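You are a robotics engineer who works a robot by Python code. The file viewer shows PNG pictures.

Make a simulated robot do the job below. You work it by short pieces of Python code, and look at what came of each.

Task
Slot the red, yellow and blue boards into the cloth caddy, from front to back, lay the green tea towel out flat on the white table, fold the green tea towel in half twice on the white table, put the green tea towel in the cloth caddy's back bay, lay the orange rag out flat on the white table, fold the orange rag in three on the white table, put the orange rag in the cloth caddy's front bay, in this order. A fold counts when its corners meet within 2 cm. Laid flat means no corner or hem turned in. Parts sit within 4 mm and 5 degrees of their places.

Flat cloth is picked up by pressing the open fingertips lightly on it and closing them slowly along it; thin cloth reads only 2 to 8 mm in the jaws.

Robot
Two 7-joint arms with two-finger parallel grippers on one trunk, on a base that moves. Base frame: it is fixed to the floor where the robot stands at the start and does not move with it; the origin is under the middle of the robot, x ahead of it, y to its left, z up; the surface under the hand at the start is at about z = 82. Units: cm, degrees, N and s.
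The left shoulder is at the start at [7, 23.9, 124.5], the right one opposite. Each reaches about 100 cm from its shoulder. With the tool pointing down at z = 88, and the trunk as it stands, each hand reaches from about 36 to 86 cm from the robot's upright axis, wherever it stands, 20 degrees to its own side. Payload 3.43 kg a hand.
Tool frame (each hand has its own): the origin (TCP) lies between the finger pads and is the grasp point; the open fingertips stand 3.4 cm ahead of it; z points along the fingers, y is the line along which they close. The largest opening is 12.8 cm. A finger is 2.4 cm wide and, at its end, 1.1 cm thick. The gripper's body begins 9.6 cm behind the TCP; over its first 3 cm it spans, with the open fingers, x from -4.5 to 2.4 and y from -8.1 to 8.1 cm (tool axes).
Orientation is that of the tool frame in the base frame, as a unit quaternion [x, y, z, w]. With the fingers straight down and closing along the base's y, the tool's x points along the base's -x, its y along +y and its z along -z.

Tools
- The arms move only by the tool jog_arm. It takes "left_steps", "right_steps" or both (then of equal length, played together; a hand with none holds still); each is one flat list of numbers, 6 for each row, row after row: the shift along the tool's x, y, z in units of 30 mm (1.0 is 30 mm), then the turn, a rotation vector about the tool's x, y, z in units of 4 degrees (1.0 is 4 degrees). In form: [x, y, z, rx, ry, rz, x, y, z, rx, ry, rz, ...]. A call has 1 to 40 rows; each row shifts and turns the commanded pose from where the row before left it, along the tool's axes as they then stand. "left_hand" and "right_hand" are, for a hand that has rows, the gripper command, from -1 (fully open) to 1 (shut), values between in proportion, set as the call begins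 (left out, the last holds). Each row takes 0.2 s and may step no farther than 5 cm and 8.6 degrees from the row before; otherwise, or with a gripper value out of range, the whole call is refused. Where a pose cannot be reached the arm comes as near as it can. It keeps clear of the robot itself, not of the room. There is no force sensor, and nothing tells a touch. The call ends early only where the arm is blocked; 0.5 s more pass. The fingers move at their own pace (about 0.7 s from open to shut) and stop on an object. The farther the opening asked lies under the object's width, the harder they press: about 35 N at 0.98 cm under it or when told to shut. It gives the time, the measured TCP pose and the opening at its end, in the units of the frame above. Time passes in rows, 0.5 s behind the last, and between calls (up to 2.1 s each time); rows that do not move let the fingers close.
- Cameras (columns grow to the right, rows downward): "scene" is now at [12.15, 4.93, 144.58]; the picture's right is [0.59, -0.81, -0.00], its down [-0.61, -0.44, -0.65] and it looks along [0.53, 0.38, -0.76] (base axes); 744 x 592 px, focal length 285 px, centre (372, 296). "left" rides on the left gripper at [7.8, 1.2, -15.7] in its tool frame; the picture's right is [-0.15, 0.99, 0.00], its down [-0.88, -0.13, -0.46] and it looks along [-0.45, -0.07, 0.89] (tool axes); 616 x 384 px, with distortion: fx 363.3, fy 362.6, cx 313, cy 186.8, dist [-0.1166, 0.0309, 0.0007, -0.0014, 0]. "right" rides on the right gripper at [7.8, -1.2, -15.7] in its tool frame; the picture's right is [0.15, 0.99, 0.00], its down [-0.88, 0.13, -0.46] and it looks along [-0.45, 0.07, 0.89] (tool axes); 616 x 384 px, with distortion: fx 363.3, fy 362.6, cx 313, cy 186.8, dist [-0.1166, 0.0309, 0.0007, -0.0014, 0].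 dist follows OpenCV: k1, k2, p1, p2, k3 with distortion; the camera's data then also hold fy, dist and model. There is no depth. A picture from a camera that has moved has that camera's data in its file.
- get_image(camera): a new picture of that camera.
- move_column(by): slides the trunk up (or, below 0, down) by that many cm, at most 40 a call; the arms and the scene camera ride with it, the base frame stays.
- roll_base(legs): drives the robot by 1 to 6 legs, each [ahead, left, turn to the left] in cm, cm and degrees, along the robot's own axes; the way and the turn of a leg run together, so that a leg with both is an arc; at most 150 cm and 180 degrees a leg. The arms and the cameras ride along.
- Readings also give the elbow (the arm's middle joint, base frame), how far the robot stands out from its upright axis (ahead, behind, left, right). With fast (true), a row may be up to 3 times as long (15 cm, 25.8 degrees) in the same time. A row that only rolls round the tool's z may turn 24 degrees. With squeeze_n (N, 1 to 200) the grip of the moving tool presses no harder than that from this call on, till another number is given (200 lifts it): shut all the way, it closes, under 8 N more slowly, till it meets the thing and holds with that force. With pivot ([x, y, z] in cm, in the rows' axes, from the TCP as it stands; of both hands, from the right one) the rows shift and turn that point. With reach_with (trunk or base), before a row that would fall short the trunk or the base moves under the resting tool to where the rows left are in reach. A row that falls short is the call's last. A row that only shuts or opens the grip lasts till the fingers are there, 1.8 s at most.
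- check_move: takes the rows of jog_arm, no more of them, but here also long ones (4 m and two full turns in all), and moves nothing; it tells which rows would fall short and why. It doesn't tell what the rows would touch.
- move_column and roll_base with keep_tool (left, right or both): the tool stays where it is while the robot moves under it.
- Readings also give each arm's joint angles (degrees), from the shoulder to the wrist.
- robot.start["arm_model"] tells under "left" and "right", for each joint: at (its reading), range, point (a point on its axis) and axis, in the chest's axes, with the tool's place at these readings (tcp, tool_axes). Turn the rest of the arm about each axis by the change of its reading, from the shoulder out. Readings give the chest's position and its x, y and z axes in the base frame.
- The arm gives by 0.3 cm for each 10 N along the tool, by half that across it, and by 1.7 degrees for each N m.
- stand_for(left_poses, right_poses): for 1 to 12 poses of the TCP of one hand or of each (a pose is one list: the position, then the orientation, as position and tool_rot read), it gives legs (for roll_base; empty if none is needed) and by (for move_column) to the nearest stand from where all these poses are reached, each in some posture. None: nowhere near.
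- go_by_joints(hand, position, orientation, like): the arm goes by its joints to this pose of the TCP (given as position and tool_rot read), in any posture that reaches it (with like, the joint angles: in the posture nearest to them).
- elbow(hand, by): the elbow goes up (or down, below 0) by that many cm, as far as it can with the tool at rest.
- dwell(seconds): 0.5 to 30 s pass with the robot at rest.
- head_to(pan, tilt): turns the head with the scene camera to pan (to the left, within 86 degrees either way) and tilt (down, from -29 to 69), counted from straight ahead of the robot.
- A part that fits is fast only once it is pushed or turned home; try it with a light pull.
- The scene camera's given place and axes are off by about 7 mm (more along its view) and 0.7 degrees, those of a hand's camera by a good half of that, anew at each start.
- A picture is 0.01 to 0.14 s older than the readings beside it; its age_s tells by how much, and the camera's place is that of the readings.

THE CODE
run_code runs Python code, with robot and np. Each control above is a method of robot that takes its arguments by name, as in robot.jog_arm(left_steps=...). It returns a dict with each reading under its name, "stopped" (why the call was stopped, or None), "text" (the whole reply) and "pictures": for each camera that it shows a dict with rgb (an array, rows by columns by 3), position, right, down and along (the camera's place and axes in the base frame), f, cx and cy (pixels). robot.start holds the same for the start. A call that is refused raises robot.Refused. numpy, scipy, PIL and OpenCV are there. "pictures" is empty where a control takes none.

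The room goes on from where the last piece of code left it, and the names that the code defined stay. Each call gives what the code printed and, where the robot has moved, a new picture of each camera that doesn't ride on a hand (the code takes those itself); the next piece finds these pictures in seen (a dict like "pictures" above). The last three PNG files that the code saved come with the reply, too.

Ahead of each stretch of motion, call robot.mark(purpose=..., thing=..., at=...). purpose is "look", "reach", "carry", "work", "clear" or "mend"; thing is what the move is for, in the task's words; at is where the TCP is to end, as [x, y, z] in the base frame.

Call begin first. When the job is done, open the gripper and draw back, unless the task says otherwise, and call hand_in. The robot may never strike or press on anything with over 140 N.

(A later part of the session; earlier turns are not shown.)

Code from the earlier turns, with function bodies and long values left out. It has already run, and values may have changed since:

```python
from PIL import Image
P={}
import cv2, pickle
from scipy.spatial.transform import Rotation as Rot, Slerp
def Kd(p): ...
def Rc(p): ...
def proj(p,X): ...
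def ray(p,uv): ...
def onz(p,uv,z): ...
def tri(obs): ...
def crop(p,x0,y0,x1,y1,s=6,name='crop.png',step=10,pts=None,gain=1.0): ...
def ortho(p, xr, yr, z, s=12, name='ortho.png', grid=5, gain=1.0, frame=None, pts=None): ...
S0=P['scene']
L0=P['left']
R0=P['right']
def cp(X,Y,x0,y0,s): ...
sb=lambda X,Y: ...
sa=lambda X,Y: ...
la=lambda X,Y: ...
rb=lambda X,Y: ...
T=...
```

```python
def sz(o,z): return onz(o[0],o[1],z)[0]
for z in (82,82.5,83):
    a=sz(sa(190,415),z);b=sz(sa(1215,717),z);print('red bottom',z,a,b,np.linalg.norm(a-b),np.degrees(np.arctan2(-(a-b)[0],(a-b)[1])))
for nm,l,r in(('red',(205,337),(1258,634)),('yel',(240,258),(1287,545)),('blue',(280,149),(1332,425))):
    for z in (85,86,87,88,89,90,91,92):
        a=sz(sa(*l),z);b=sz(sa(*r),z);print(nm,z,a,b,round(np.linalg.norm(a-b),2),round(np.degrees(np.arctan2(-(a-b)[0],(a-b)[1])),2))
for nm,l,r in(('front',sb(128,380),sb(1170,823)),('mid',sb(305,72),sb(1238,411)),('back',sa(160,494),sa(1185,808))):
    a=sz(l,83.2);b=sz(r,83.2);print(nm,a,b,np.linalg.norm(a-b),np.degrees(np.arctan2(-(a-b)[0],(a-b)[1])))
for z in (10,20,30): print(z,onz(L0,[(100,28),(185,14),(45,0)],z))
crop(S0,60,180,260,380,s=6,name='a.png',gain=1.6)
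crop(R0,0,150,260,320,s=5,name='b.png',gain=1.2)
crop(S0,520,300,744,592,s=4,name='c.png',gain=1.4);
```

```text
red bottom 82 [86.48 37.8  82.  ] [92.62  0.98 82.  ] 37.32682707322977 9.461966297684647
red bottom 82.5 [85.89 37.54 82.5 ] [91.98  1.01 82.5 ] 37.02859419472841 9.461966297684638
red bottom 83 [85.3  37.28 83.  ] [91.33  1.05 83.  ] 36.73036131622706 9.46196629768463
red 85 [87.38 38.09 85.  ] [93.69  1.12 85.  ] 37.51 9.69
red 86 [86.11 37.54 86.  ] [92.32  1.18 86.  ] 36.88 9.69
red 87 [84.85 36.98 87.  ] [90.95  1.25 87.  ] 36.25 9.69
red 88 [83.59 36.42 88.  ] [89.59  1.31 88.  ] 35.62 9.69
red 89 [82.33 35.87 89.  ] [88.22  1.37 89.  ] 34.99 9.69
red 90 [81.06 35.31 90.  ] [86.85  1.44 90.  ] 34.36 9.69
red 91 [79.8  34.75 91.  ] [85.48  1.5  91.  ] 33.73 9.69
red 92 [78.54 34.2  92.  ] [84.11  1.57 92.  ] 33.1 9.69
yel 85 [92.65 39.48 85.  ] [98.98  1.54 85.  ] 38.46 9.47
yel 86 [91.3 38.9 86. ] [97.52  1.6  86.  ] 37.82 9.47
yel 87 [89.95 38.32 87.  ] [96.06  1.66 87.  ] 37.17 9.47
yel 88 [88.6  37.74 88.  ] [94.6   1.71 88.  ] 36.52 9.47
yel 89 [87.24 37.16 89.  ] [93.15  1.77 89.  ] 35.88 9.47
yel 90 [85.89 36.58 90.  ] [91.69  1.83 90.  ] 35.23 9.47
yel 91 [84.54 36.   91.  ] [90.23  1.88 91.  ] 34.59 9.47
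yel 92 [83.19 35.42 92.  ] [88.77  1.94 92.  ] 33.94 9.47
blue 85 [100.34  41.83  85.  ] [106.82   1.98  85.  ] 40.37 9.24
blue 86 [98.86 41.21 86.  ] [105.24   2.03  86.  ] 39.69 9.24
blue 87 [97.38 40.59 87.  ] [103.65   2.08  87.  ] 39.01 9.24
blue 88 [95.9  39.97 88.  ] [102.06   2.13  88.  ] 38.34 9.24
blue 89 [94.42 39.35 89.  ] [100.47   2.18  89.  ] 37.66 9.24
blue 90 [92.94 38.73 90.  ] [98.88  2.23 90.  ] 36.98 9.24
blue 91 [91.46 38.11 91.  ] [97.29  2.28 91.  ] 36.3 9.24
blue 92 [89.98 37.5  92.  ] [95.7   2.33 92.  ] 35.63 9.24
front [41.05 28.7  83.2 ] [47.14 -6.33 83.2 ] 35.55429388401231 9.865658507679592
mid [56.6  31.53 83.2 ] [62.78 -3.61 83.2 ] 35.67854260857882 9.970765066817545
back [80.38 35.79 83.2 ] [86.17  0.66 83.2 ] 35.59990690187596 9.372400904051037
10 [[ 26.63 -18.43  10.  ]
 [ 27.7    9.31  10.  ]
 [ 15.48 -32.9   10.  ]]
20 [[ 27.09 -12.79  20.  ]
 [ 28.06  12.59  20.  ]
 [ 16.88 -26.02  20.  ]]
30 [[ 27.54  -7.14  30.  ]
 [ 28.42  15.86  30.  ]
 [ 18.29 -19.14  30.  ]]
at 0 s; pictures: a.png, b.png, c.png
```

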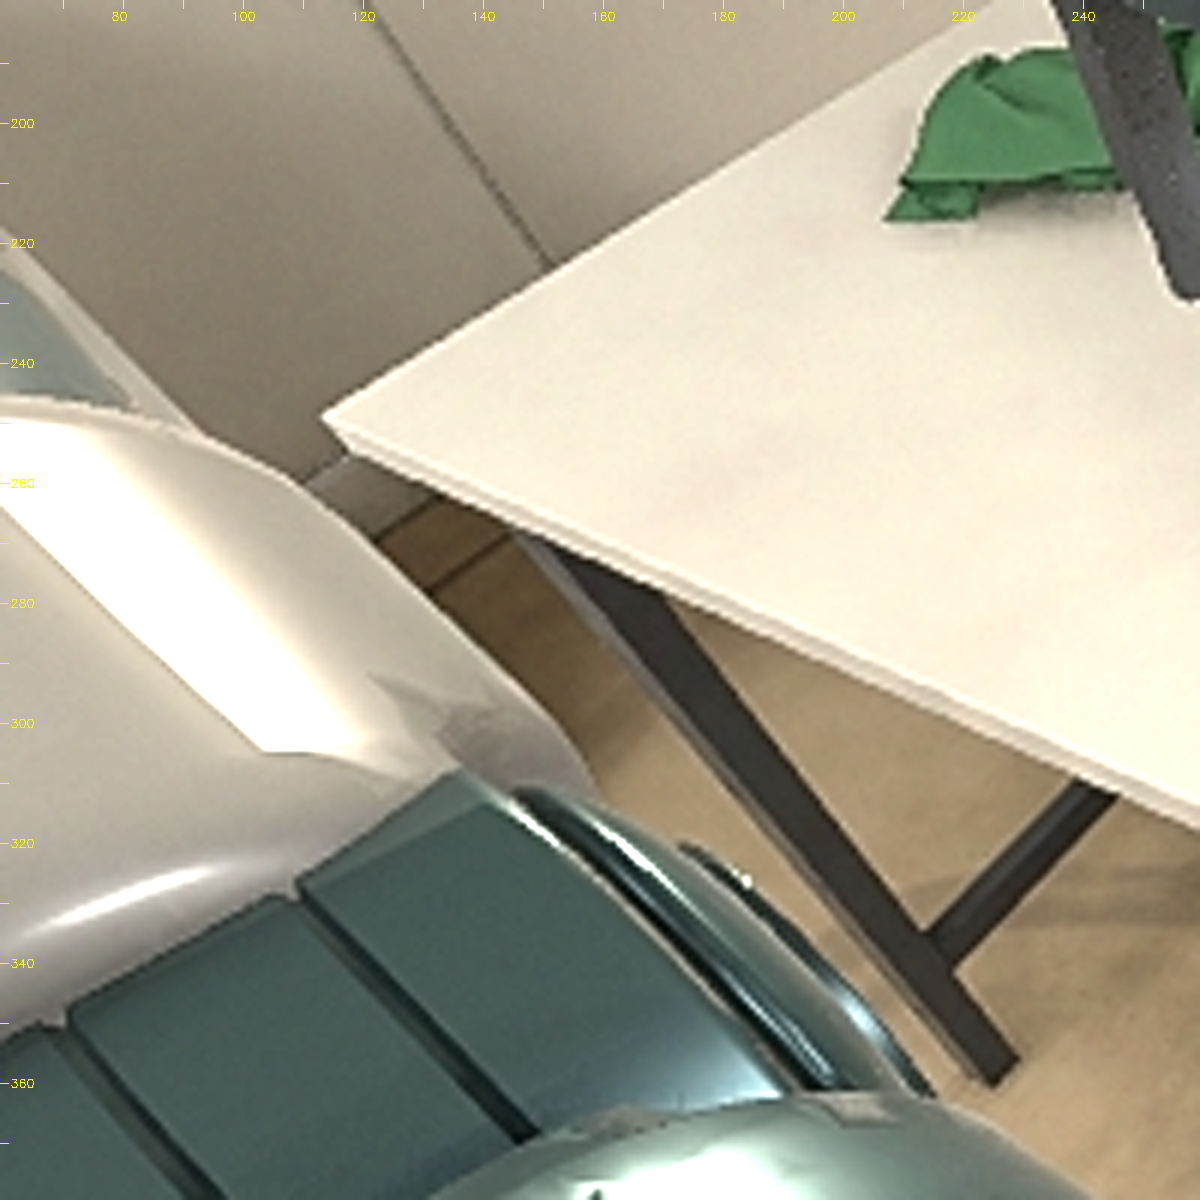

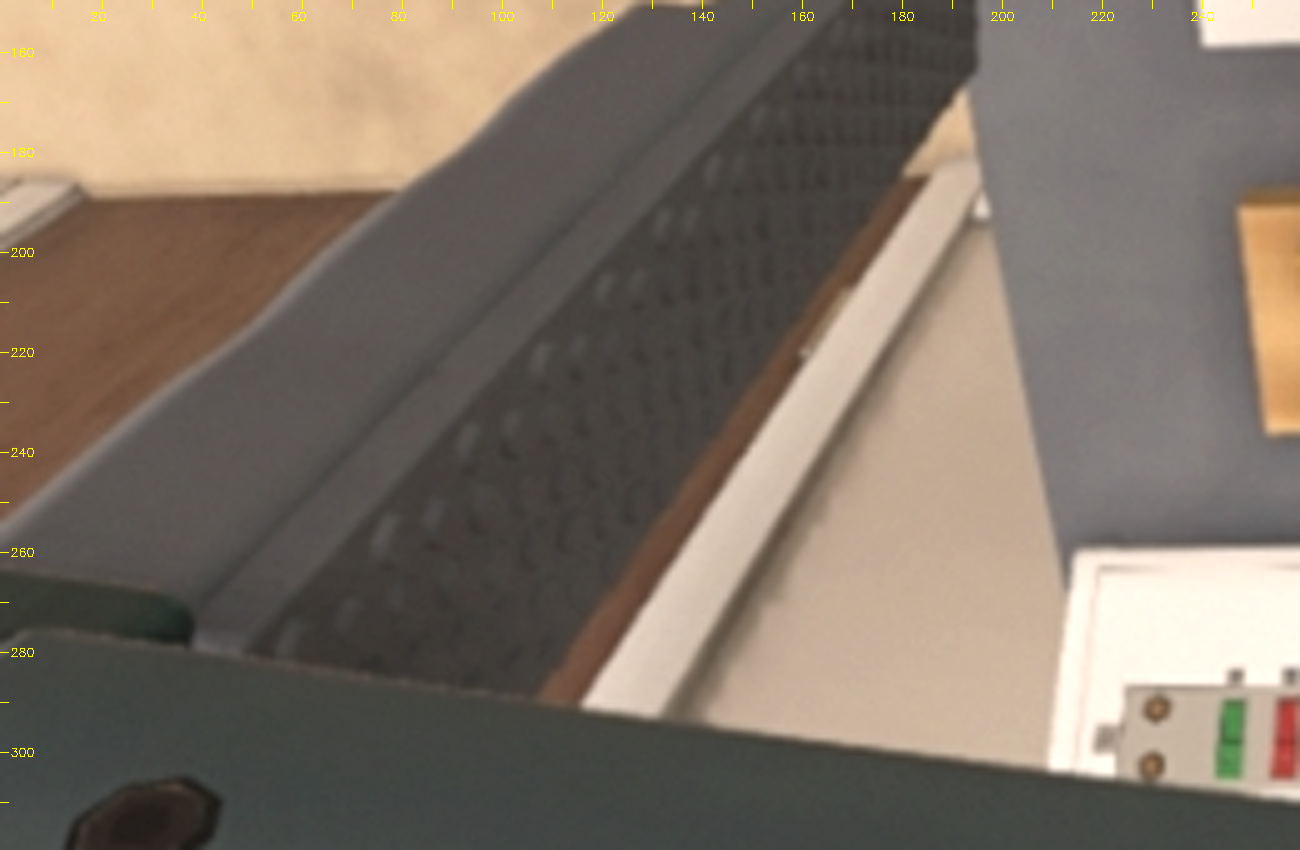

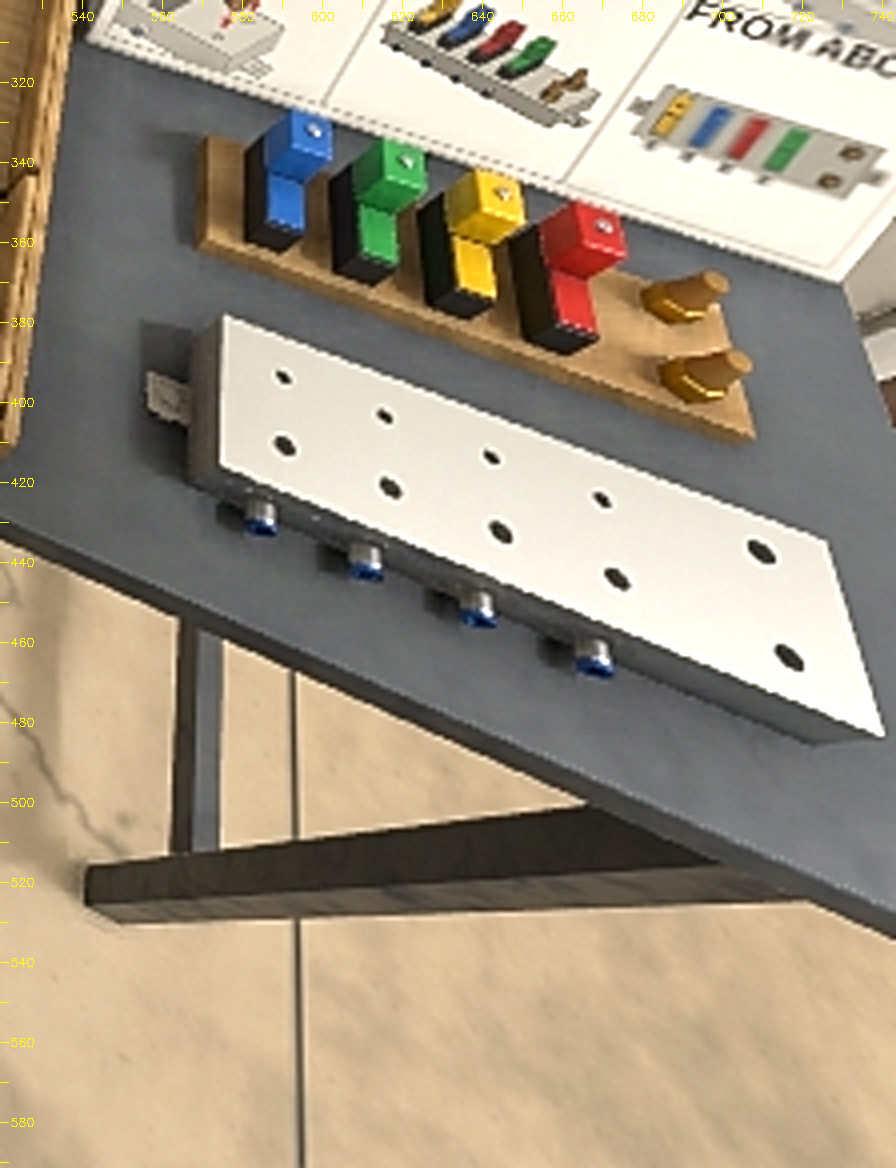

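```python
TH=np.radians(9.7); U=np.array([np.cos(TH),np.sin(TH),0]); V=np.array([-np.sin(TH),np.cos(TH),0]); Z=np.array([0,0,1.])
O=np.zeros(3)
RT=np.c_[U,V,Z]
def toT(X): return np.array(X,float)@RT
def toW(X): return np.array(X,float)@RT.T
r2=lambda X,Y:(R0,cp(X,Y,0,150,5)); s2=lambda X,Y:(S0,cp(X,Y,60,180,6)); s3=lambda X,Y:(S0,cp(X,Y,520,300,4))
print('door',toT(sz(r2(85,198),0)),toT(sz(r2(385,191),0)),toT(sz(r2(945,160),0)))
print('left wall',toT(sz(s2(380,543),0)),toT(sz(s2(440,497),0)))
print('white FL',toT(sz(s2(322,416),82)),'FR',toT(sz(sb(20,443),82)),'back',toT(sz(sa(225,262),82)),toT(sz(sa(1300,560),82)))
print('grey FR',toT(onz(R0,(174,49),82)))
print('legs',toT(sz(s3(88,905),0)),toT(sz(s3(120,922),0)),toT(sz(s3(88,868),0)),toT(onz(S0,[(356,429),(370,436)],0)),toT(sz(s2(995,1087),0)))
for nm,l,r,z in(('red',(205,337),(1258,634),86.3),('yel',(240,258),(1287,545),87.7),('blue',(280,149),(1332,425),90.4)):
    print(nm,toT(sz(sa(*l),z)),toT(sz(sa(*r),z)))
for nm,l,r in(('front',sb(128,380),sb(1170,823)),('mid',sb(305,72),sb(1238,411)),('back',sa(160,494),sa(1185,808))):
    print(nm,toT(sz(l,83.2)),toT(sz(r,83.2)))
print('rack',toT(sz(sa(510,510),84.5)),toT(sz(sa(845,600),84.5)),toT(sz(sa(505,555),82)),toT(sz(sa(835,655),82)))
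print('poster',toT(onz(S0,[(542,309),(730,369)],82)),toT(onz(S0,[(546,266)],82)))
for z in (95,100,105): print(z,toT(onz(S0,[(597,200)],z)))
AM=robot.start['arm_model']
def fk(h,q):
    m=AM[h]; R=np.eye(3); t=np.zeros(3); pts=[]
    for i in range(7):
        a=np.array(m['axis'][i]);a=a/np.linalg.norm(a);p=np.array(m['point'][i])
        pts.append(R@p+t)
        Ri=Rot.from_rotvec(a*np.radians(q[i]-m['at'][i])).as_matrix()
        t=R@(p-Ri@p)+t; R=R@Ri
    return R@np.array(m['tcp'])+t, R@np.array(m['tool_axes']).T, np.array(pts)
print(fk('left',AM['left']['at']))
print(fk('left',[0,0,0,0,0,0,0]))
```

```text
door [ 102.49 -176.46    0.  ] [ 102.53 -147.05    0.  ] [100.88 -96.26   0.  ]
left wall [ 67.7  231.88   0.  ] [ 76.3  232.99   0.  ]
white FL [ 41.78 114.71  82.  ] FR [41.98 23.99 82.  ] back [101.73  24.8   82.  ] [101.43 -16.56  82.  ]
grey FR [[ 40.95 -62.28  82.  ]]
legs [ 46.67 -54.87   0.  ] [ 46.66 -57.8    0.  ] [ 49.76 -54.61   0.  ] [[46.19 27.89  0.  ]
 [46.35 20.51  0.  ]] [ 45.8  110.71   0.  ]
red [90.81 22.39 86.3 ] [ 90.8 -14.3  86.3]
yel [94.12 22.37 87.7 ] [ 93.97 -14.34  87.7 ]
blue [97.51 22.38 90.4 ] [ 97.22 -14.33  90.4 ]
front [45.3  21.38 83.2 ] [ 45.4  -14.18  83.2 ]
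mid [61.11 21.55 83.2 ] [ 61.27 -14.13  83.2 ]
back [85.26 21.73 83.2 ] [ 85.05 -13.87  83.2 ]
rack [88.38  9.79 84.5 ] [88.78 -1.87 84.5 ] [88.97  9.57 82.  ] [88.87 -2.29 82.  ]
poster [[ 77.81 -17.97  82.  ]
 [ 78.04 -59.58  82.  ]] [[ 96.97 -17.53  82.  ]]
95 [[119.94 -25.54  95.  ]]
100 [[109.14 -22.68 100.  ]]
105 [[ 98.33 -19.82 105.  ]]
(array([ 38.97,  46.53, -12.79]), array([[-1., -0.,  0.],
       [-0.,  1.,  0.],
       [-0.,  0., -1.]]), array([[ 6.65, 16.28,  0.06],
       [ 6.65, 23.9 ,  0.06],
       [ 6.95, 36.43,  2.9 ],
       [10.87, 65.47, 10.04],
       [21.19, 61.05, 10.89],
       [38.86, 46.51, 10.81],
       [38.89, 46.52,  5.31]]))
(array([   6.93,   23.95, -100.03]), array([[-1.,  0.,  0.],
       [ 0.,  1.,  0.],
       [-0.,  0., -1.]]), array([[  6.65,  16.28,   0.06],
       [  6.65,  23.9 ,   0.06],
       [  6.68,  23.91, -12.79],
       [ 10.04,  23.93, -42.77],
       [  6.8 ,  23.93, -53.55],
       [  6.87,  23.93, -76.43],
       [  6.88,  23.94, -81.93]]))
at 0 s; pictures: none, as the robot has not moved
```

```python
def pose(r,h): return np.array(r[h+'_position'],float),Rot.from_quat(r[h+'_tool_rot']).as_matrix()
pL,RL=pose(robot.start,'left')
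pts=[pL+RL@np.array(a) for a in [(2.4,-8.1,-9.6),(2.4,8.1,-9.6),(-4.5,-8.1,-9.6),(-4.5,8.1,-9.6),(1.2,-6.4,3.4),(-1.2,-6.4,3.4),(1.2,6.4,3.4),(-1.2,6.4,3.4),(7.8,1.2,-15.7)]]
uv=proj(S0,pts);print(uv)
crop(S0,175,95,335,265,s=7,name='a.png',gain=1.7,pts=uv)
crop(S0,300,170,620,270,s=4,name='b.png',gain=1.4);
```

```text
[[290.68 200.21]
 [225.92 171.43]
 [321.03 182.23]
 [257.2  157.48]
 [303.55 255.9 ]
 [312.19 249.36]
 [259.7  232.34]
 [268.56 226.8 ]
 [206.51 156.79]]
at 0 s; pictures: a.png, b.png
```

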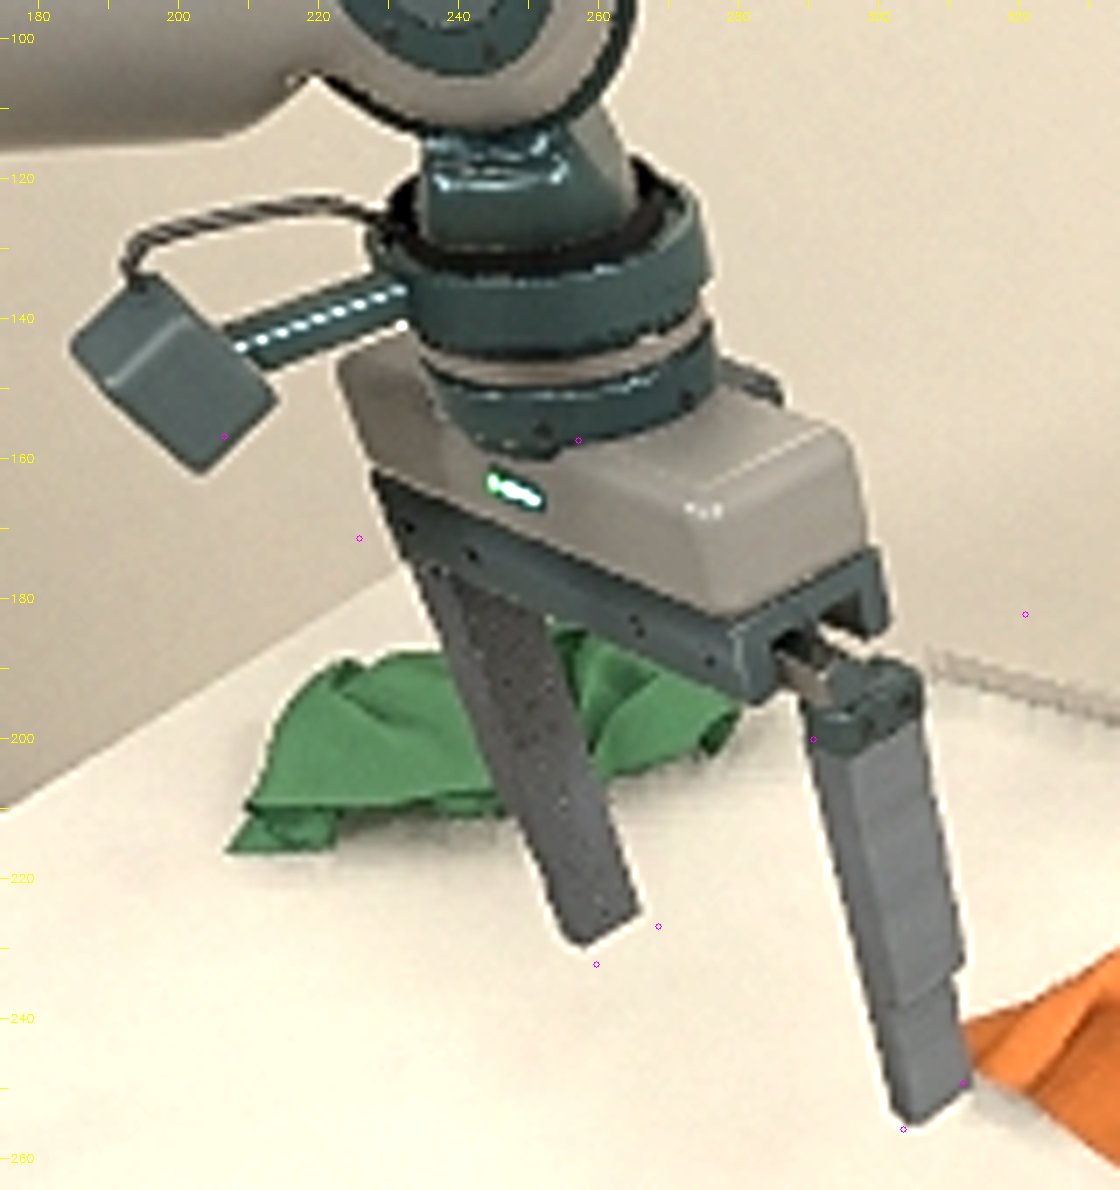

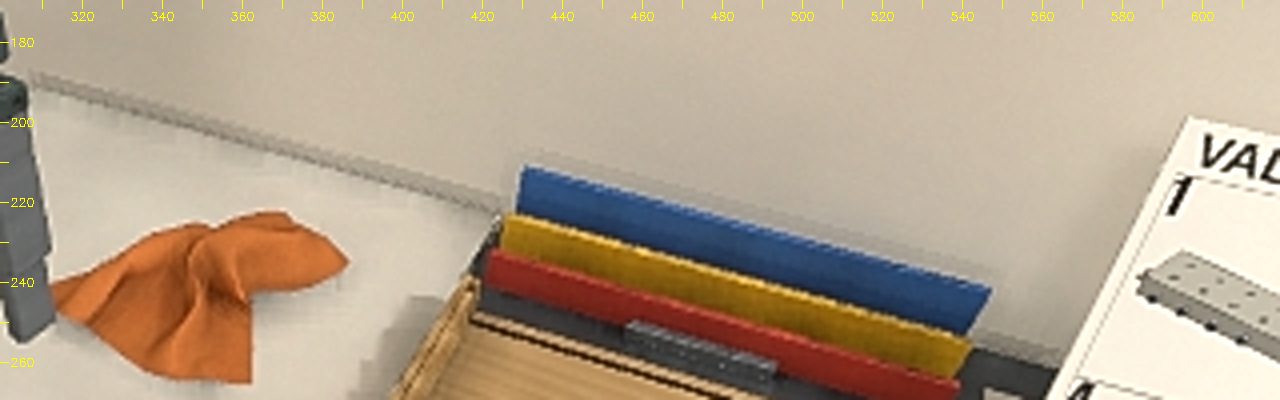

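```python
import time
s4=lambda X,Y:(S0,np.array(cp(X,Y,175,95,7))+np.array([1.0,1.5]))
for q in [(752,703),(395,540),(890,628)]:
    print(RL.T@(sz(s4(*q),120.94)-pL))
ST={'r':robot.start}
def upd(r):
    if 'left_position' in r: ST['r']={**ST['r'],**{k:v for k,v in r.items() if k!='pictures'}}
    return r
def cur(h): return pose(ST['r'],h)
def Rdown(yaw,tilt_u=0,tilt_v=0):
    # yaw about z in the table frame (0: tool x = -u, tool y = +v); tilts: rotation about u, about v (deg)
    R0_=np.diag([-1.,1,-1])
    return RT@Rot.from_euler('y',tilt_v,degrees=True).as_matrix()@Rot.from_euler('x',tilt_u,degrees=True).as_matrix()@Rot.from_euler('z',yaw,degrees=True).as_matrix()@R0_
def show(r=None):
    r=ST['r'] if r is None else r
    for h in('left','right'):
        p,R=pose(r,h); M=RT.T@R@np.diag([-1.,1,-1]); e=Rot.from_matrix(M).as_euler('zxy',degrees=True)
        print(h,'T',toT(p),'yaw,tu,tv',e,'grip',r[h+'_grip_width'],'q',r[h+'_joint angles'],'elb',toT(r[h+'_elbow']))
    b=r['robot x, y, heading']; print('t',r['t'],'base T',toT([b[0],b[1],0])[:2],round(b[2]-9.7,2),'chest',toT(r['chest position']),'stopped',r['stopped'])
def rows_from(p0,R0_,poses):
    out=[];p=p0;R=R0_
    for p1,R1 in poses:
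        d=R.T@(p1-p)/3.0; w=np.degrees(Rot.from_matrix(R.T@R1).as_rotvec())/4.0
        out+= [float(x) for x in np.r_[d,w]]; p,R=p1,R1
    return out
def dense(p0,R0_,wps,rnd=4.0):
    # polyline in world through wps with rounded corners; returns u-param function
    Ps=[np.array(p0,float)]+[np.array(w[0],float) for w in wps]; Rs=[R0_]+[w[1] for w in wps]
    n=len(Ps)-1; sl=Slerp(np.arange(n+1),Rot.from_matrix(np.array(Rs)))
    Ps=np.array(Ps); Ls=np.linalg.norm(np.diff(Ps,axis=0),axis=1)
    def lin(s): return np.array([np.interp(s,np.arange(n+1),Ps[:,k]) for k in range(3)])
    def f(s):
        i=int(round(s))
        if 0<i<n and rnd>0:
            a=min(.5,rnd/max(Ls[i-1],1e-6)); b=min(.5,rnd/max(Ls[i],1e-6))
            if -a<s-i<b:
                # quadratic Bezier with matched parameter speed
                x=s-i+a; A=2*a; B=(b-a)
                t=x/A if abs(B)<1e-9 else (-A+np.sqrt(A*A+4*B*x))/(2*B)
                return (1-t)**2*lin(i-a)+2*t*(1-t)*Ps[i]+t*t*lin(i+b), sl(min(max(s,0),n)).as_matrix()
        return lin(s), sl(min(max(s,0),n)).as_matrix()
    return f,n
def timed(fs,n,v=20,w=36,acc=40,minrows=2):
    # common timing for one or two path functions on s in [0,n]
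    ss=np.linspace(0,n,int(100*n)+1); cost=np.zeros(len(ss)-1)
    for f in fs:
        Q=[f(s) for s in ss]; Pp=np.array([q[0] for q in Q]); Rr=Rot.from_matrix(np.array([q[1] for q in Q]))
        c=np.maximum(np.linalg.norm(np.diff(Pp,axis=0),axis=1)/v,np.degrees((Rr[:-1].inv()*Rr[1:]).magnitude())/w)
        cost=np.maximum(cost,c)
    C=np.r_[0,np.cumsum(cost+1e-9)]; T0=C[-1]; ta=v/acc
    if T0<ta: ta=np.sqrt(T0*ta); Tt=2*ta
    else: Tt=T0+ta
    N=max(minrows,int(np.ceil(Tt/0.2))); out=[]
    for k in range(1,N+1):
        t=Tt*k/N; vp=T0/(Tt-ta)
        x=vp*t*t/(2*ta) if t<ta else (T0-vp*(Tt-t)**2/(2*ta) if t>Tt-ta else vp*(t-ta/2))
        out.append(float(np.interp(x,C,ss)))
    out[-1]=n
    return out
def gcmd(wd): return float(np.clip(1-2*wd/12.8,-1,1))
CMD={}
def start_pose(h,keep):
    return CMD[h] if (keep and h in CMD) else cur(h)
def plan(L=None,R=None,v=20,w=36,acc=40,rnd=4.0,keep=False,pre=0,post=0):
    # L,R: lists of (table-frame position, rotation matrix) or a function s in [0,1] -> the same
    fs={};n=None
    for h,W in(('left',L),('right',R)):
        if W is None: continue
        p0,R0_=start_pose(h,keep)
        if callable(W): fs[h]=(lambda s,W=W:(toW(W(s)[0]),W(s)[1]),1)
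        else: fs[h]=dense(p0,R0_,[(toW(a),b) for a,b in W],rnd)
    n=max(x[1] for x in fs.values())
    F={h:(lambda s,f=f,m=m:f(s*m/n)) for h,(f,m) in fs.items()}
    ss=timed(list(F.values()),n,v,w,acc)
    rows={};ends={}
    for h,f in F.items():
        ps=[f(s) for s in ss]; rows[h]=[0.]*6*pre+rows_from(*start_pose(h,keep),ps)+[0.]*6*post; ends[h]=ps[-1]
    return rows,ends
def check(**k):
    rows,_=plan(**k); N=len(next(iter(rows.values())))//6
    if N>40: print('rows',N,'thinning'); k2=dict(k);k2['v']=k.get('v',20)*N/36;k2['w']=k.get('w',36)*N/36;k2['acc']=1000; rows,_=plan(**k2)
    r=robot.check_move(**{h+'_steps':x for h,x in rows.items()}); print(N,'rows:',r['text']); return r
def move(gl=None,gr=None,sq=None,quiet=False,**k):
    rows,ends=plan(**k); N=len(next(iter(rows.values())))//6
    for a in range(0,N,40):
        kw={h+'_steps':x[6*a:6*(a+40)] for h,x in rows.items()}
        for h,g in(('left',gl),('right',gr)):
            if g is not None:
                kw[h+'_hand']=gcmd(g)
                if h+'_steps' not in kw: kw[h+'_steps']=[0.]*len(next(iter(kw.values())))
        if sq is not None: kw['squeeze_n']=sq
        r=upd(robot.jog_arm(**kw))
        if r['stopped']: print('STOPPED',r['stopped']); break
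    CMD.update(ends)
    if not quiet: show()
    return r
def grip(gl=None,gr=None,sq=None,n=1,quiet=False):
    kw={}
    for h,g in(('left',gl),('right',gr)):
        if g is not None: kw[h+'_steps']=[0.]*6*n; kw[h+'_hand']=gcmd(g)
    if sq is not None: kw['squeeze_n']=sq
    r=upd(robot.jog_arm(**kw))
    if not quiet: show()
    return r
PICS=[]
def pic(c,tag=''):
    r=robot.get_image(camera=c); p=r['pictures'][c]; p['cam']=c; p['tag']=tag; p['state']=dict(ST['r']); p['state'].pop('pictures',None); PICS.append(p); return p
def save(p,name,s=2,gain=1.0):
    im=cv2.resize(p['rgb'],None,fx=s,fy=s,interpolation=cv2.INTER_CUBIC); Image.fromarray(np.clip(im*gain,0,255).astype(np.uint8)).save(name)
def mark(purpose,thing,at): robot.mark(purpose=purpose,thing=thing,at=[round(float(x),1) for x in toW(at)])
for c in P: P[c]['cam']=c; P[c]['tag']='start'; P[c]['state']={k:v for k,v in robot.start.items() if k!='pictures'}; PICS.append(P[c])
def P7(p,R): return [float(x) for x in np.r_[toW(p),Rot.from_matrix(R).as_quat()]]
show()
for yaw in (90,-90):
    poses=[P7([90.8,4,88],Rdown(yaw)),P7([45.3,4,88.5],Rdown(yaw)),P7([45.3,4,97],Rdown(yaw)),P7([96.9,4,92],Rdown(yaw,0,-3)),P7([85,4,93],Rdown(yaw))]
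    print(yaw,robot.stand_for(left_poses=poses)['text'])
    print(yaw,robot.stand_for(right_poses=poses)['text'])
```

```text
[ 2.33 -6.29 -9.6 ]
[ 2.18  6.71 -9.6 ]
[-1.87 -6.43 -9.6 ]
left T [ 46.85  39.28 111.34] yaw,tu,tv [-9.59  0.02  0.11] grip 12.78 q [-6.2, 102.8, 15.8, 127.0, 105.7, -89.6, 39.5] elb [ 21.74  62.61 134.35]
right T [ 44.19 -43.04 118.07] yaw,tu,tv [-9.81  0.    0.  ] grip 12.81 q [101.8, 60.4, -76.9, 113.4, -74.8, 108.7, -123.8] elb [ 20.01 -63.66 130.29]
t 0.0 base T [ 0.01 -0.15] -9.8 chest [  0.34   0.01 124.46] stopped None
90 legs: [[22.5, -15.0, 0.0], [0.0, 0.0, -60.0]]
by: 20.0
90 legs: [[22.5, -15.0, 0.0], [0.0, 0.0, 60.0]]
by: 0.0
-90 legs: [[22.5, -15.0, 0.0], [0.0, 0.0, -60.0]]
by: 20.0
-90 legs: [[22.5, -15.0, 0.0], [0.0, 0.0, 60.0]]
by: 0.0
at 0 s; pictures: scene
```

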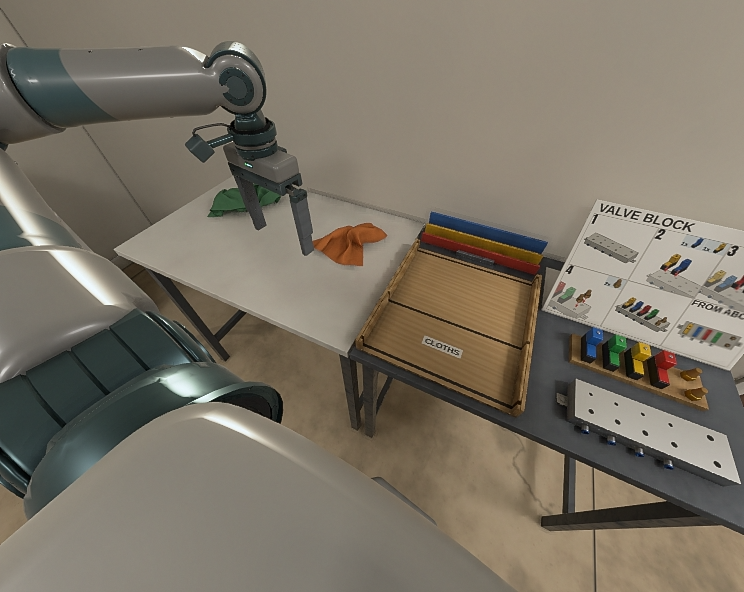

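```python
from scipy.optimize import least_squares
def ik(h,p,R,q0,reg=0.002):
    rg=np.array(AM[h]['range'],float); lo=rg[:,0]+2; hi=rg[:,1]-2; q0=np.clip(np.array(q0,float),lo+.01,hi-.01)
    def res(q):
        a,B,_=fk(h,q); return np.r_[a-p,np.degrees(Rot.from_matrix(B.T@R).as_rotvec())*.3,reg*(q-q0)]
    s=least_squares(res,q0,bounds=(lo,hi),max_nfev=60); return s.x,float(np.linalg.norm(s.fun[:6]))
def tochest(stand,p,R):
    u,v,hd,z=stand; Rb=Rot.from_euler('z',hd,degrees=True).as_matrix()
    return Rb.T@(np.array(p,float)-np.array([u,v,z])), Rb.T@RT.T@R
def trystand(h,stand,seq,q=None,verbose=True):
    q=AM[h]['at'] if q is None else q; worst=0
    for p,R in seq:
        q,e=ik(h,*tochest(stand,p,R),q); worst=max(worst,e)
        if verbose: print('  ',np.array(p),round(e,2),q.round(0),'elb',fk(h,q)[2][3].round(0))
    return worst,q
for yaw in (90,-90):
  for st in [(19,-20,0,124.5),(19,-24,-15,128)]:
    print(yaw,st)
    seq=[([65,20,108],Rdown(yaw/3)),([80,10,102],Rdown(yaw*2/3)),([90.8,4,88],Rdown(yaw)),([70,4,97],Rdown(yaw)),([55,4,97],Rdown(yaw)),([45.3,4,97],Rdown(yaw)),([45.3,4,88.5],Rdown(yaw)),([70,4,97],Rdown(yaw)),([96.9,4,92],Rdown(yaw,0,-3))]
    trystand('left',st,seq)
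```

```text
90 (19, -20, 0, 124.5)
   [ 65  20 108] 0.0 [-30. 122.  24. 123. 109. -67.  74.] elb [21. 60. 19.]
   [ 80  10 102] 0.0 [-55. 145.  34. 100. 118. -56. 102.] elb [38. 47. 19.]
   [90.8  4.  88. ] 9.84 [-64. 145.  31.  98. 107. -28. 137.] elb [40. 47. 13.]
   [70  4 97] 0.0 [-57. 145.  36. 120. 100. -49. 158.] elb [38. 47. 18.]
   [55  4 97] 2.12 [-48. 145.  24. 142.  93. -39. 170.] elb [35. 47. 22.]
   [45.3  4.  97. ] 7.22 [-55. 145.  28. 142. 105. -45. 166.] elb [38. 47. 19.]
   [45.3  4.  88.5] 6.32 [-64. 141.  21. 142.  83. -35. 170.] elb [38. 50. 12.]
   [70  4 97] 0.0 [-57. 145.  36. 120. 100. -49. 158.] elb [38. 47. 18.]
   [96.9  4.  92. ] 10.64 [-64. 145.  35.  92. 108. -30. 133.] elb [40. 47. 14.]
90 (19, -24, -15, 128)
   [ 65  20 108] 0.0 [ 15. 119. -34. 128. 104. -61.  66.] elb [ 4. 62. 19.]
   [ 80  10 102] 0.0 [-37. 135.  -0. 109. 120. -40.  96.] elb [28. 54. 22.]
   [90.8  4.  88. ] 2.36 [-64. 145.   8.  90. 132. -27. 119.] elb [40. 48. 13.]
   [70  4 97] 0.01 [-42. 145.  -6. 129.  95. -21. 161.] elb [32. 49. 24.]
   [55  4 97] 4.07 [-41. 145. -14. 142.  86. -15. 167.] elb [32. 49. 24.]
   [45.3  4.  97. ] 9.17 [-44. 141. -23. 142. 131. -11. 114.] elb [32. 52. 21.]
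   [45.3  4.  88.5] 6.72 [-62. 107.   5. 142.  65. -44. 170.] elb [19. 65.  3.]
   [70  4 97] 0.0 [-46. 120.  17. 129.  86. -53. 162.] elb [25. 61. 13.]
   [96.9  4.  92. ] 2.33 [-64. 145.  12.  82. 135. -32. 115.] elb [40. 48. 13.]
-90 (19, -20, 0, 124.5)
   [ 65  20 108] 0.0 [-33. 119.  28. 123. 107. -71.  15.] elb [21. 60. 17.]
   [ 80  10 102] 0.0 [-59. 141.  43. 100. 112. -62. -15.] elb [37. 49. 16.]
   [90.8  4.  88. ] 9.84 [-64. 145.  31.  98. 107. -28. -43.] elb [40. 47. 13.]
   [70  4 97] 0.0 [-57. 145.  36. 120. 100. -49. -22.] elb [38. 47. 18.]
   [55  4 97] 1.57 [-51. 145.  29. 142.  89. -44.  -2.] elb [36. 47. 20.]
   [45.3  4.  97. ] 7.22 [-55. 145.  28. 142. 105. -45. -14.] elb [38. 47. 19.]
   [45.3  4.  88.5] 5.9 [-64. 145.  19. 142.  77. -33.   1.] elb [40. 48. 13.]
   [70  4 97] 0.0 [-57. 145.  36. 120. 100. -49. -22.] elb [38. 47. 18.]
   [96.9  4.  92. ] 10.65 [-64. 145.  35.  92. 108. -30. -47.] elb [40. 47. 14.]
-90 (19, -24, -15, 128)
   [ 65  20 108] 0.0 [ 19. 117. -35. 128. 103. -64.   7.] elb [ 3. 63. 18.]
   [ 80  10 102] 0.0 [  50.   71.  -44.  109.   81. -101.  -12.] elb [20. 64. -8.]
   [90.8  4.  88. ] 0.0 [ 53.  53. -56.  83.  68. -90. -51.] elb [ 30.  56. -15.]
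   [70  4 97] 0.0 [ 47.  74. -54. 129.  78. -92. -24.] elb [18. 64. -8.]
   [55  4 97] 4.07 [ 47.  84. -63. 142.  86. -84. -19.] elb [13. 66. -4.]
   [45.3  4.  97. ] 9.17 [ 44.  93. -72. 142.  95. -72. -31.] elb [ 8. 67.  0.]
   [45.3  4.  88.5] 6.71 [ 33.  87. -78. 142.  70. -64. -20.] elb [10. 66. -4.]
   [70  4 97] 0.0 [ 57.  76. -65. 129.  79. -89. -23.] elb [19. 65. -6.]
   [96.9  4.  92. ] 0.0 [ 66.  51. -69.  73.  74. -86. -55.] elb [ 34.  55. -11.]
at 0 s; pictures: none, as the robot has not moved
```

```python
def virt(stand,p,R):
    # table-frame pose seen from 'stand' -> equivalent table-frame pose for the present stand
    pc,Rc_=tochest(stand,p,R); b=ST['r']['robot x, y, heading']; Rb=Rot.from_euler('z',b[2],degrees=True).as_matrix()
    return toT(Rb@pc+np.array([b[0],b[1],ST['r']['chest position'][2]])), Rb@Rc_
def checkw(h,wps,start=None):
    p0,R0_=cur(h); rows=rows_from(p0,R0_,[(toW(a),b) for a,b in wps])
    r=robot.check_move(**{h+'_steps':rows}); return r['text']
for st in [(11,17,-30,124.5),(12,15,-28,124.5),(13,14,-25,124.5)]:
  for yaw in (-90,90):
    seq=[([75,15,105],Rdown(-30+(yaw+30)/2)),([90.8,4,97],Rdown(yaw)),([90.8,4,88],Rdown(yaw)),([90.8,4,96],Rdown(yaw)),([70,4,96],Rdown(yaw)),([55,4,96],Rdown(yaw)),([45.3,4,96],Rdown(yaw)),([45.3,4,88.5],Rdown(yaw)),([45.3,4,96],Rdown(yaw)),([70,4,97],Rdown(yaw)),([96.7,4,99],Rdown(yaw,0,-3)),([96.9,4,92],Rdown(yaw,0,-3))]
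    print(st,yaw,checkw('left',[virt(st,*s) for s in seq]))
    w,q=trystand('left',st,seq,q=[50,70,-50,110,80,-90,0 if yaw<0 else 100],verbose=(st[0]==11))
```

```text
(11, 17, -30, 124.5) -90 left hand would fall short: row 2, 3, 4, 5, 6, 7, 8, 9, 10, 11, 12 (row 2: joint 1, 2 at its end (1 is at the shoulder); short by 7.9 cm and 11.0 degrees; another posture of the arm reaches the last pose; with reach_with the robot looks for a place from which the rows are in reach)
   [ 75  15 105] 0.0 [  70.   48.  -55.  109.   83. -113.   25.] elb [36. 54. -9.]
   [90.8  4.  97. ] 0.0 [ 76.  29. -67.  62.  72. -98. -31.] elb [45. 42. -8.]
   [90.8  4.  88. ] 0.0 [ 70.  27. -68.  58.  69. -91. -33.] elb [ 44.  41. -12.]
   [90.8  4.  96. ] 0.0 [ 76.  29. -67.  61.  71. -98. -31.] elb [45. 42. -8.]
   [70  4 96] 0.0 [  68.   36.  -66.  107.   75. -104.    5.] elb [ 41.  47. -12.]
   [55  4 96] 0.0 [  65.   30.  -69.  128.   77. -109.   31.] elb [ 42.  43. -15.]
   [45.3  4.  96. ] 0.0 [  63.   21.  -72.  137.   78. -113.   50.] elb [ 44.  36. -17.]
   [45.3  4.  88.5] 0.0 [  57.   24.  -79.  134.   65. -108.   44.] elb [ 41.  38. -21.]
   [45.3  4.  96. ] 0.0 [  64.   21.  -73.  137.   78. -112.   50.] elb [ 44.  37. -17.]
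   [70  4 97] 0.0 [  70.   36.  -68.  107.   77. -104.    6.] elb [ 41.  47. -11.]
   [96.7  4.  99. ] 0.0 [ 82.  24. -72.  44.  72. -94. -42.] elb [47. 39. -4.]
   [96.9  4.  92. ] 0.0 [ 77.  23. -72.  41.  71. -87. -44.] elb [47. 38. -8.]
(11, 17, -30, 124.5) 90 left hand would fall short: row 2, 3, 4, 5, 6, 7, 8, 9, 10, 11, 12 (row 2: joint 1, 2 at its end (1 is at the shoulder); short by 8.0 cm and 23.0 degrees; another posture of the arm reaches the last pose; with reach_with the robot looks for a place from which the rows are in reach)
   [ 75  15 105] 0.0 [  70.   48.  -55.  109.   83. -112.  115.] elb [36. 54. -8.]
   [90.8  4.  97. ] 0.0 [  73.   28.  -60.   62.   66. -102.  147.] elb [45. 41. -9.]
   [90.8  4.  88. ] 0.0 [ 67.  26. -62.  58.  64. -94. 145.] elb [ 44.  40. -14.]
   [90.8  4.  96. ] 0.0 [  73.   28.  -60.   61.   66. -101.  147.] elb [ 45.  41. -10.]
   [70  4 96] 2.82 [  56.   32.  -48.  105.   68. -113.  170.] elb [ 39.  44. -19.]
   [55  4 96] 8.48 [  37.   29.  -36.  129.   64. -113.  170.] elb [ 32.  43. -29.]
   [45.3  4.  96. ] 11.28 [  22.   22.  -31.  142.   53. -113.  170.] elb [ 24.  38. -36.]
   [45.3  4.  88.5] 8.16 [  12.   19.  -36.  141.   33. -113.  170.] elb [ 18.  36. -40.]
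   [45.3  4.  96. ] 11.28 [  22.   22.  -31.  142.   53. -113.  170.] elb [ 24.  38. -36.]
   [70  4 97] 3.03 [  57.   32.  -48.  105.   69. -113.  170.] elb [ 39.  45. -18.]
   [96.7  4.  99. ] 0.0 [ 78.  22. -56.  44.  59. -99. 136.] elb [47. 37. -7.]
   [96.9  4.  92. ] 0.0 [ 73.  21. -57.  41.  57. -93. 134.] elb [ 46.  37. -10.]
(12, 15, -28, 124.5) -90 left hand would fall short: row 2, 3, 4, 5, 6, 7, 8, 9, 10, 11, 12 (row 2: joint 1, 2 at its end (1 is at the shoulder); short by 7.9 cm and 11.0 degrees; another posture of the arm reaches the last pose; with reach_with the robot looks for a place from which the rows are in reach)
(12, 15, -28, 124.5) 90 left hand would fall short: row 2, 3, 4, 5, 6, 7, 8, 9, 10, 11, 12 (row 2: joint 1, 2 at its end (1 is at the shoulder); short by 7.9 cm and 22.0 degrees; another posture of the arm reaches the last pose; with reach_with the robot looks for a place from which the rows are in reach)
(13, 14, -25, 124.5) -90 left hand would fall short: row 2, 3, 4, 5, 6, 7, 8, 9, 10, 11, 12 (row 2: joint 1, 2 at its end (1 is at the shoulder); short by 9.7 cm and 14.0 degrees; another posture of the arm reaches the last pose; with reach_with the robot looks for a place from which the rows are in reach)
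(13, 14, -25, 124.5) 90 left hand would fall short: row 2, 3, 4, 5, 6, 7, 8, 9, 10, 11, 12 (row 2: joint 1, 2 at its end (1 is at the shoulder); short by 9.9 cm and 29.0 degrees; another posture of the arm reaches the last pose; with reach_with the robot looks for a place from which the rows are in reach)
at 0 s; pictures: scene
```

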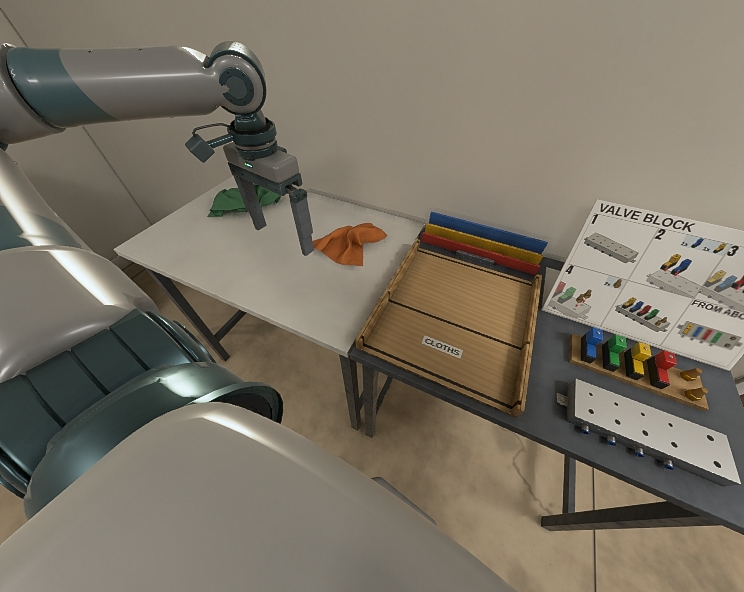

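```python
for st in [(11,-9,30,124.5),(17,-1,15,124.5),(14,-6,22,124.5)]:
  for yaw in (90,-90):
    seq=[([75,-5,108],Rdown(30+(yaw-30)/2)),([90.8,4,97],Rdown(yaw)),([90.8,4,88],Rdown(yaw)),([90.8,4,96],Rdown(yaw)),([70,4,96],Rdown(yaw)),([55,4,96],Rdown(yaw)),([45.3,4,96],Rdown(yaw)),([45.3,4,88.5],Rdown(yaw)),([45.3,4,96],Rdown(yaw)),([70,4,97],Rdown(yaw)),([96.7,4,99],Rdown(yaw,0,-3)),([96.9,4,92],Rdown(yaw,0,-3))]
    print(st,yaw,checkw('right',[virt(st,*s) for s in seq]))
    w,q=trystand('right',st,seq,verbose=(st[0]==11))
```

```text
(11, -9, 30, 124.5) 90 right hand would fall short: row 2, 3, 4, 5, 11, 12 (row 2: joint 7 at its end (1 is at the shoulder); short by 13.4 cm and 19.0 degrees; another posture of the arm reaches the last pose; with reach_with the robot looks for a place from which the rows are in reach)
   [ 75  -5 108] 0.0 [  92.   50.  -82.  107.  -86.   99. -153.] elb [ 37. -55.   2.]
   [90.8  4.  97. ] 7.22 [ 111.   29. -137.   88.  -90.   51. -170.] elb [ 44. -43.  12.]
   [90.8  4.  88. ] 6.56 [ 105.   24. -145.   84.  -91.   40. -170.] elb [ 46. -40.   8.]
   [90.8  4.  96. ] 7.13 [ 110.   28. -138.   88.  -90.   50. -170.] elb [ 44. -42.  11.]
   [70  4 96] 0.32 [  96.   37. -107.  107.  -90.   76. -170.] elb [ 43. -47.   3.]
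   [55  4 96] 0.0 [  96.   31. -106.  128.  -94.   77. -144.] elb [ 45. -44.   3.]
   [45.3  4.  96. ] 0.0 [  94.   22. -104.  137.  -97.   78. -124.] elb [ 48. -37.   2.]
   [45.3  4.  88.5] 0.0 [  86.   21. -111.  134. -108.   77. -124.] elb [ 48. -37.  -4.]
   [45.3  4.  96. ] 0.0 [  94.   22. -104.  137.  -97.   79. -124.] elb [ 48. -37.   2.]
   [70  4 97] 0.34 [  95.   38. -103.  107.  -90.   79. -170.] elb [ 42. -48.   2.]
   [96.7  4.  99. ] 8.44 [ 113.   25. -145.   82.  -90.   43. -170.] elb [ 44. -40.  13.]
   [96.9  4.  92. ] 7.91 [ 106.   24. -145.   79.  -93.   40. -170.] elb [ 46. -40.   9.]
(11, -9, 30, 124.5) -90 every row is in reach
   [ 75  -5 108] 0.0 [ 93.  50. -84. 107. -85.  98. -63.] elb [ 37. -55.   2.]
   [90.8  4.  97. ] 0.0 [ 85.  31. -87.  62. -93.  88. -29.] elb [ 45. -43.  -3.]
   [90.8  4.  88. ] 0.0 [ 79.  29. -89.  58. -96.  81. -31.] elb [ 45. -42.  -7.]
   [90.8  4.  96. ] 0.0 [ 85.  31. -88.  61. -94.  88. -29.] elb [ 45. -43.  -3.]
   [70  4 96] 0.0 [ 83.  39. -88. 107. -96.  89.   8.] elb [ 42. -48.  -4.]
   [55  4 96] 0.0 [ 81.  33. -89. 128. -98.  92.  34.] elb [ 44. -45.  -5.]
   [45.3  4.  96. ] 0.0 [ 80.  23. -90. 137. -99.  94.  54.] elb [ 47. -38.  -7.]
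   [45.3  4.  88.5] 0.0 [  73.   24.  -97.  134. -110.   91.   51.] elb [ 45. -38. -12.]
   [45.3  4.  96. ] 0.0 [ 80.  23. -90. 137. -99.  94.  54.] elb [ 47. -38.  -7.]
   [70  4 97] 0.0 [ 83.  39. -87. 107. -95.  90.   8.] elb [ 42. -48.  -4.]
   [96.7  4.  99. ] 0.0 [ 87.  25. -87.  45. -95.  88. -40.] elb [ 47. -39.  -2.]
   [96.9  4.  92. ] 0.0 [ 82.  23. -87.  41. -97.  82. -42.] elb [ 47. -38.  -5.]
(17, -1, 15, 124.5) 90 right hand would fall short: row 2, 3, 4, 5, 7, 9, 11, 12 (row 2: joint 7 at its end (1 is at the shoulder); short by 13.2 cm and 19.0 degrees; another posture of the arm reaches the last pose; with reach_with the robot looks for a place from which the rows are in reach)
(17, -1, 15, 124.5) -90 right hand would fall short: row 7, 9 (row 7: joint 4 at its end (1 is at the shoulder); short by 1.4 cm and 0.0 degrees; another posture of the arm reaches the last pose; with reach_with the robot looks for a place from which the rows are in reach)
(14, -6, 22, 124.5) 90 right hand would fall short: row 2, 3, 4, 5, 11, 12 (row 2: joint 7 at its end (1 is at the shoulder); short by 13.1 cm and 19.0 degrees; another posture of the arm reaches the last pose; with reach_with the robot looks for a place from which the rows are in reach)
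(14, -6, 22, 124.5) -90 every row is in reach
at 0 s; pictures: scene
```

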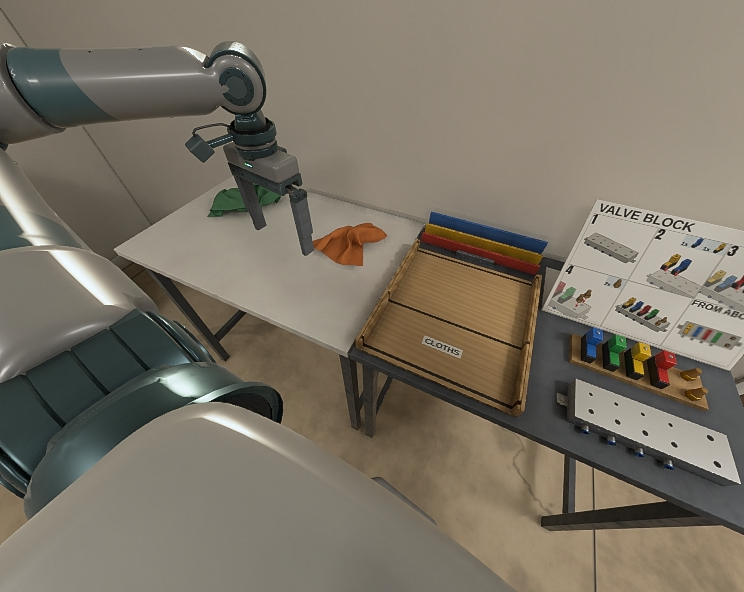

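```python
def leg_to(u,v,hd):
    b=ST['r']['robot x, y, heading']; tgt=toW([u,v,0])[:2]; th=np.radians(hd+9.7-b[2]); h0=np.radians(b[2])
    d=np.array([[np.cos(h0),np.sin(h0)],[-np.sin(h0),np.cos(h0)]])@(tgt-np.array(b[:2]))
    if abs(th)>1e-4:
        Vm=np.array([[np.sin(th)/th,-(1-np.cos(th))/th],[(1-np.cos(th))/th,np.sin(th)/th]]); d=np.linalg.solve(Vm,d)
    return [float(d[0]),float(d[1]),float(np.degrees(th))]
mark('reach','red board',[74,-19,118])
lg=leg_to(14,-6,23); print(lg)
upd(robot.roll_base(legs=[lg])); show()
upd(robot.head_to(pan=-16,tilt=52))
S1=pic('scene','standA');R1=pic('right','standA');L1=pic('left','standA')
save(S1,'a.png',2,1.2);save(R1,'b.png');save(L1,'c.png')
```

```text
[13.403580984927403, -7.516375594793272, 32.800000000000004]
left T [ 33.32  52.01 111.44] yaw,tu,tv [22.35 -0.11 -0.01] grip 12.78 q [-6.1, 102.7, 15.7, 127.0, 105.7, -89.7, 39.5] elb [ -0.2   58.85 134.62]
right T [ 74.56 -19.37 118.13] yaw,tu,tv [22.1  -0.01  0.11] grip 12.81 q [101.9, 60.4, -76.9, 113.3, -74.7, 108.9, -123.8] elb [ 64.98 -49.94 130.13]
t 2.0 base T [14.56 -5.8 ] 22.6 chest [ 14.51  -5.9  124.57] stopped None
at 4 s; pictures: scene, a.png, b.png, c.png
```

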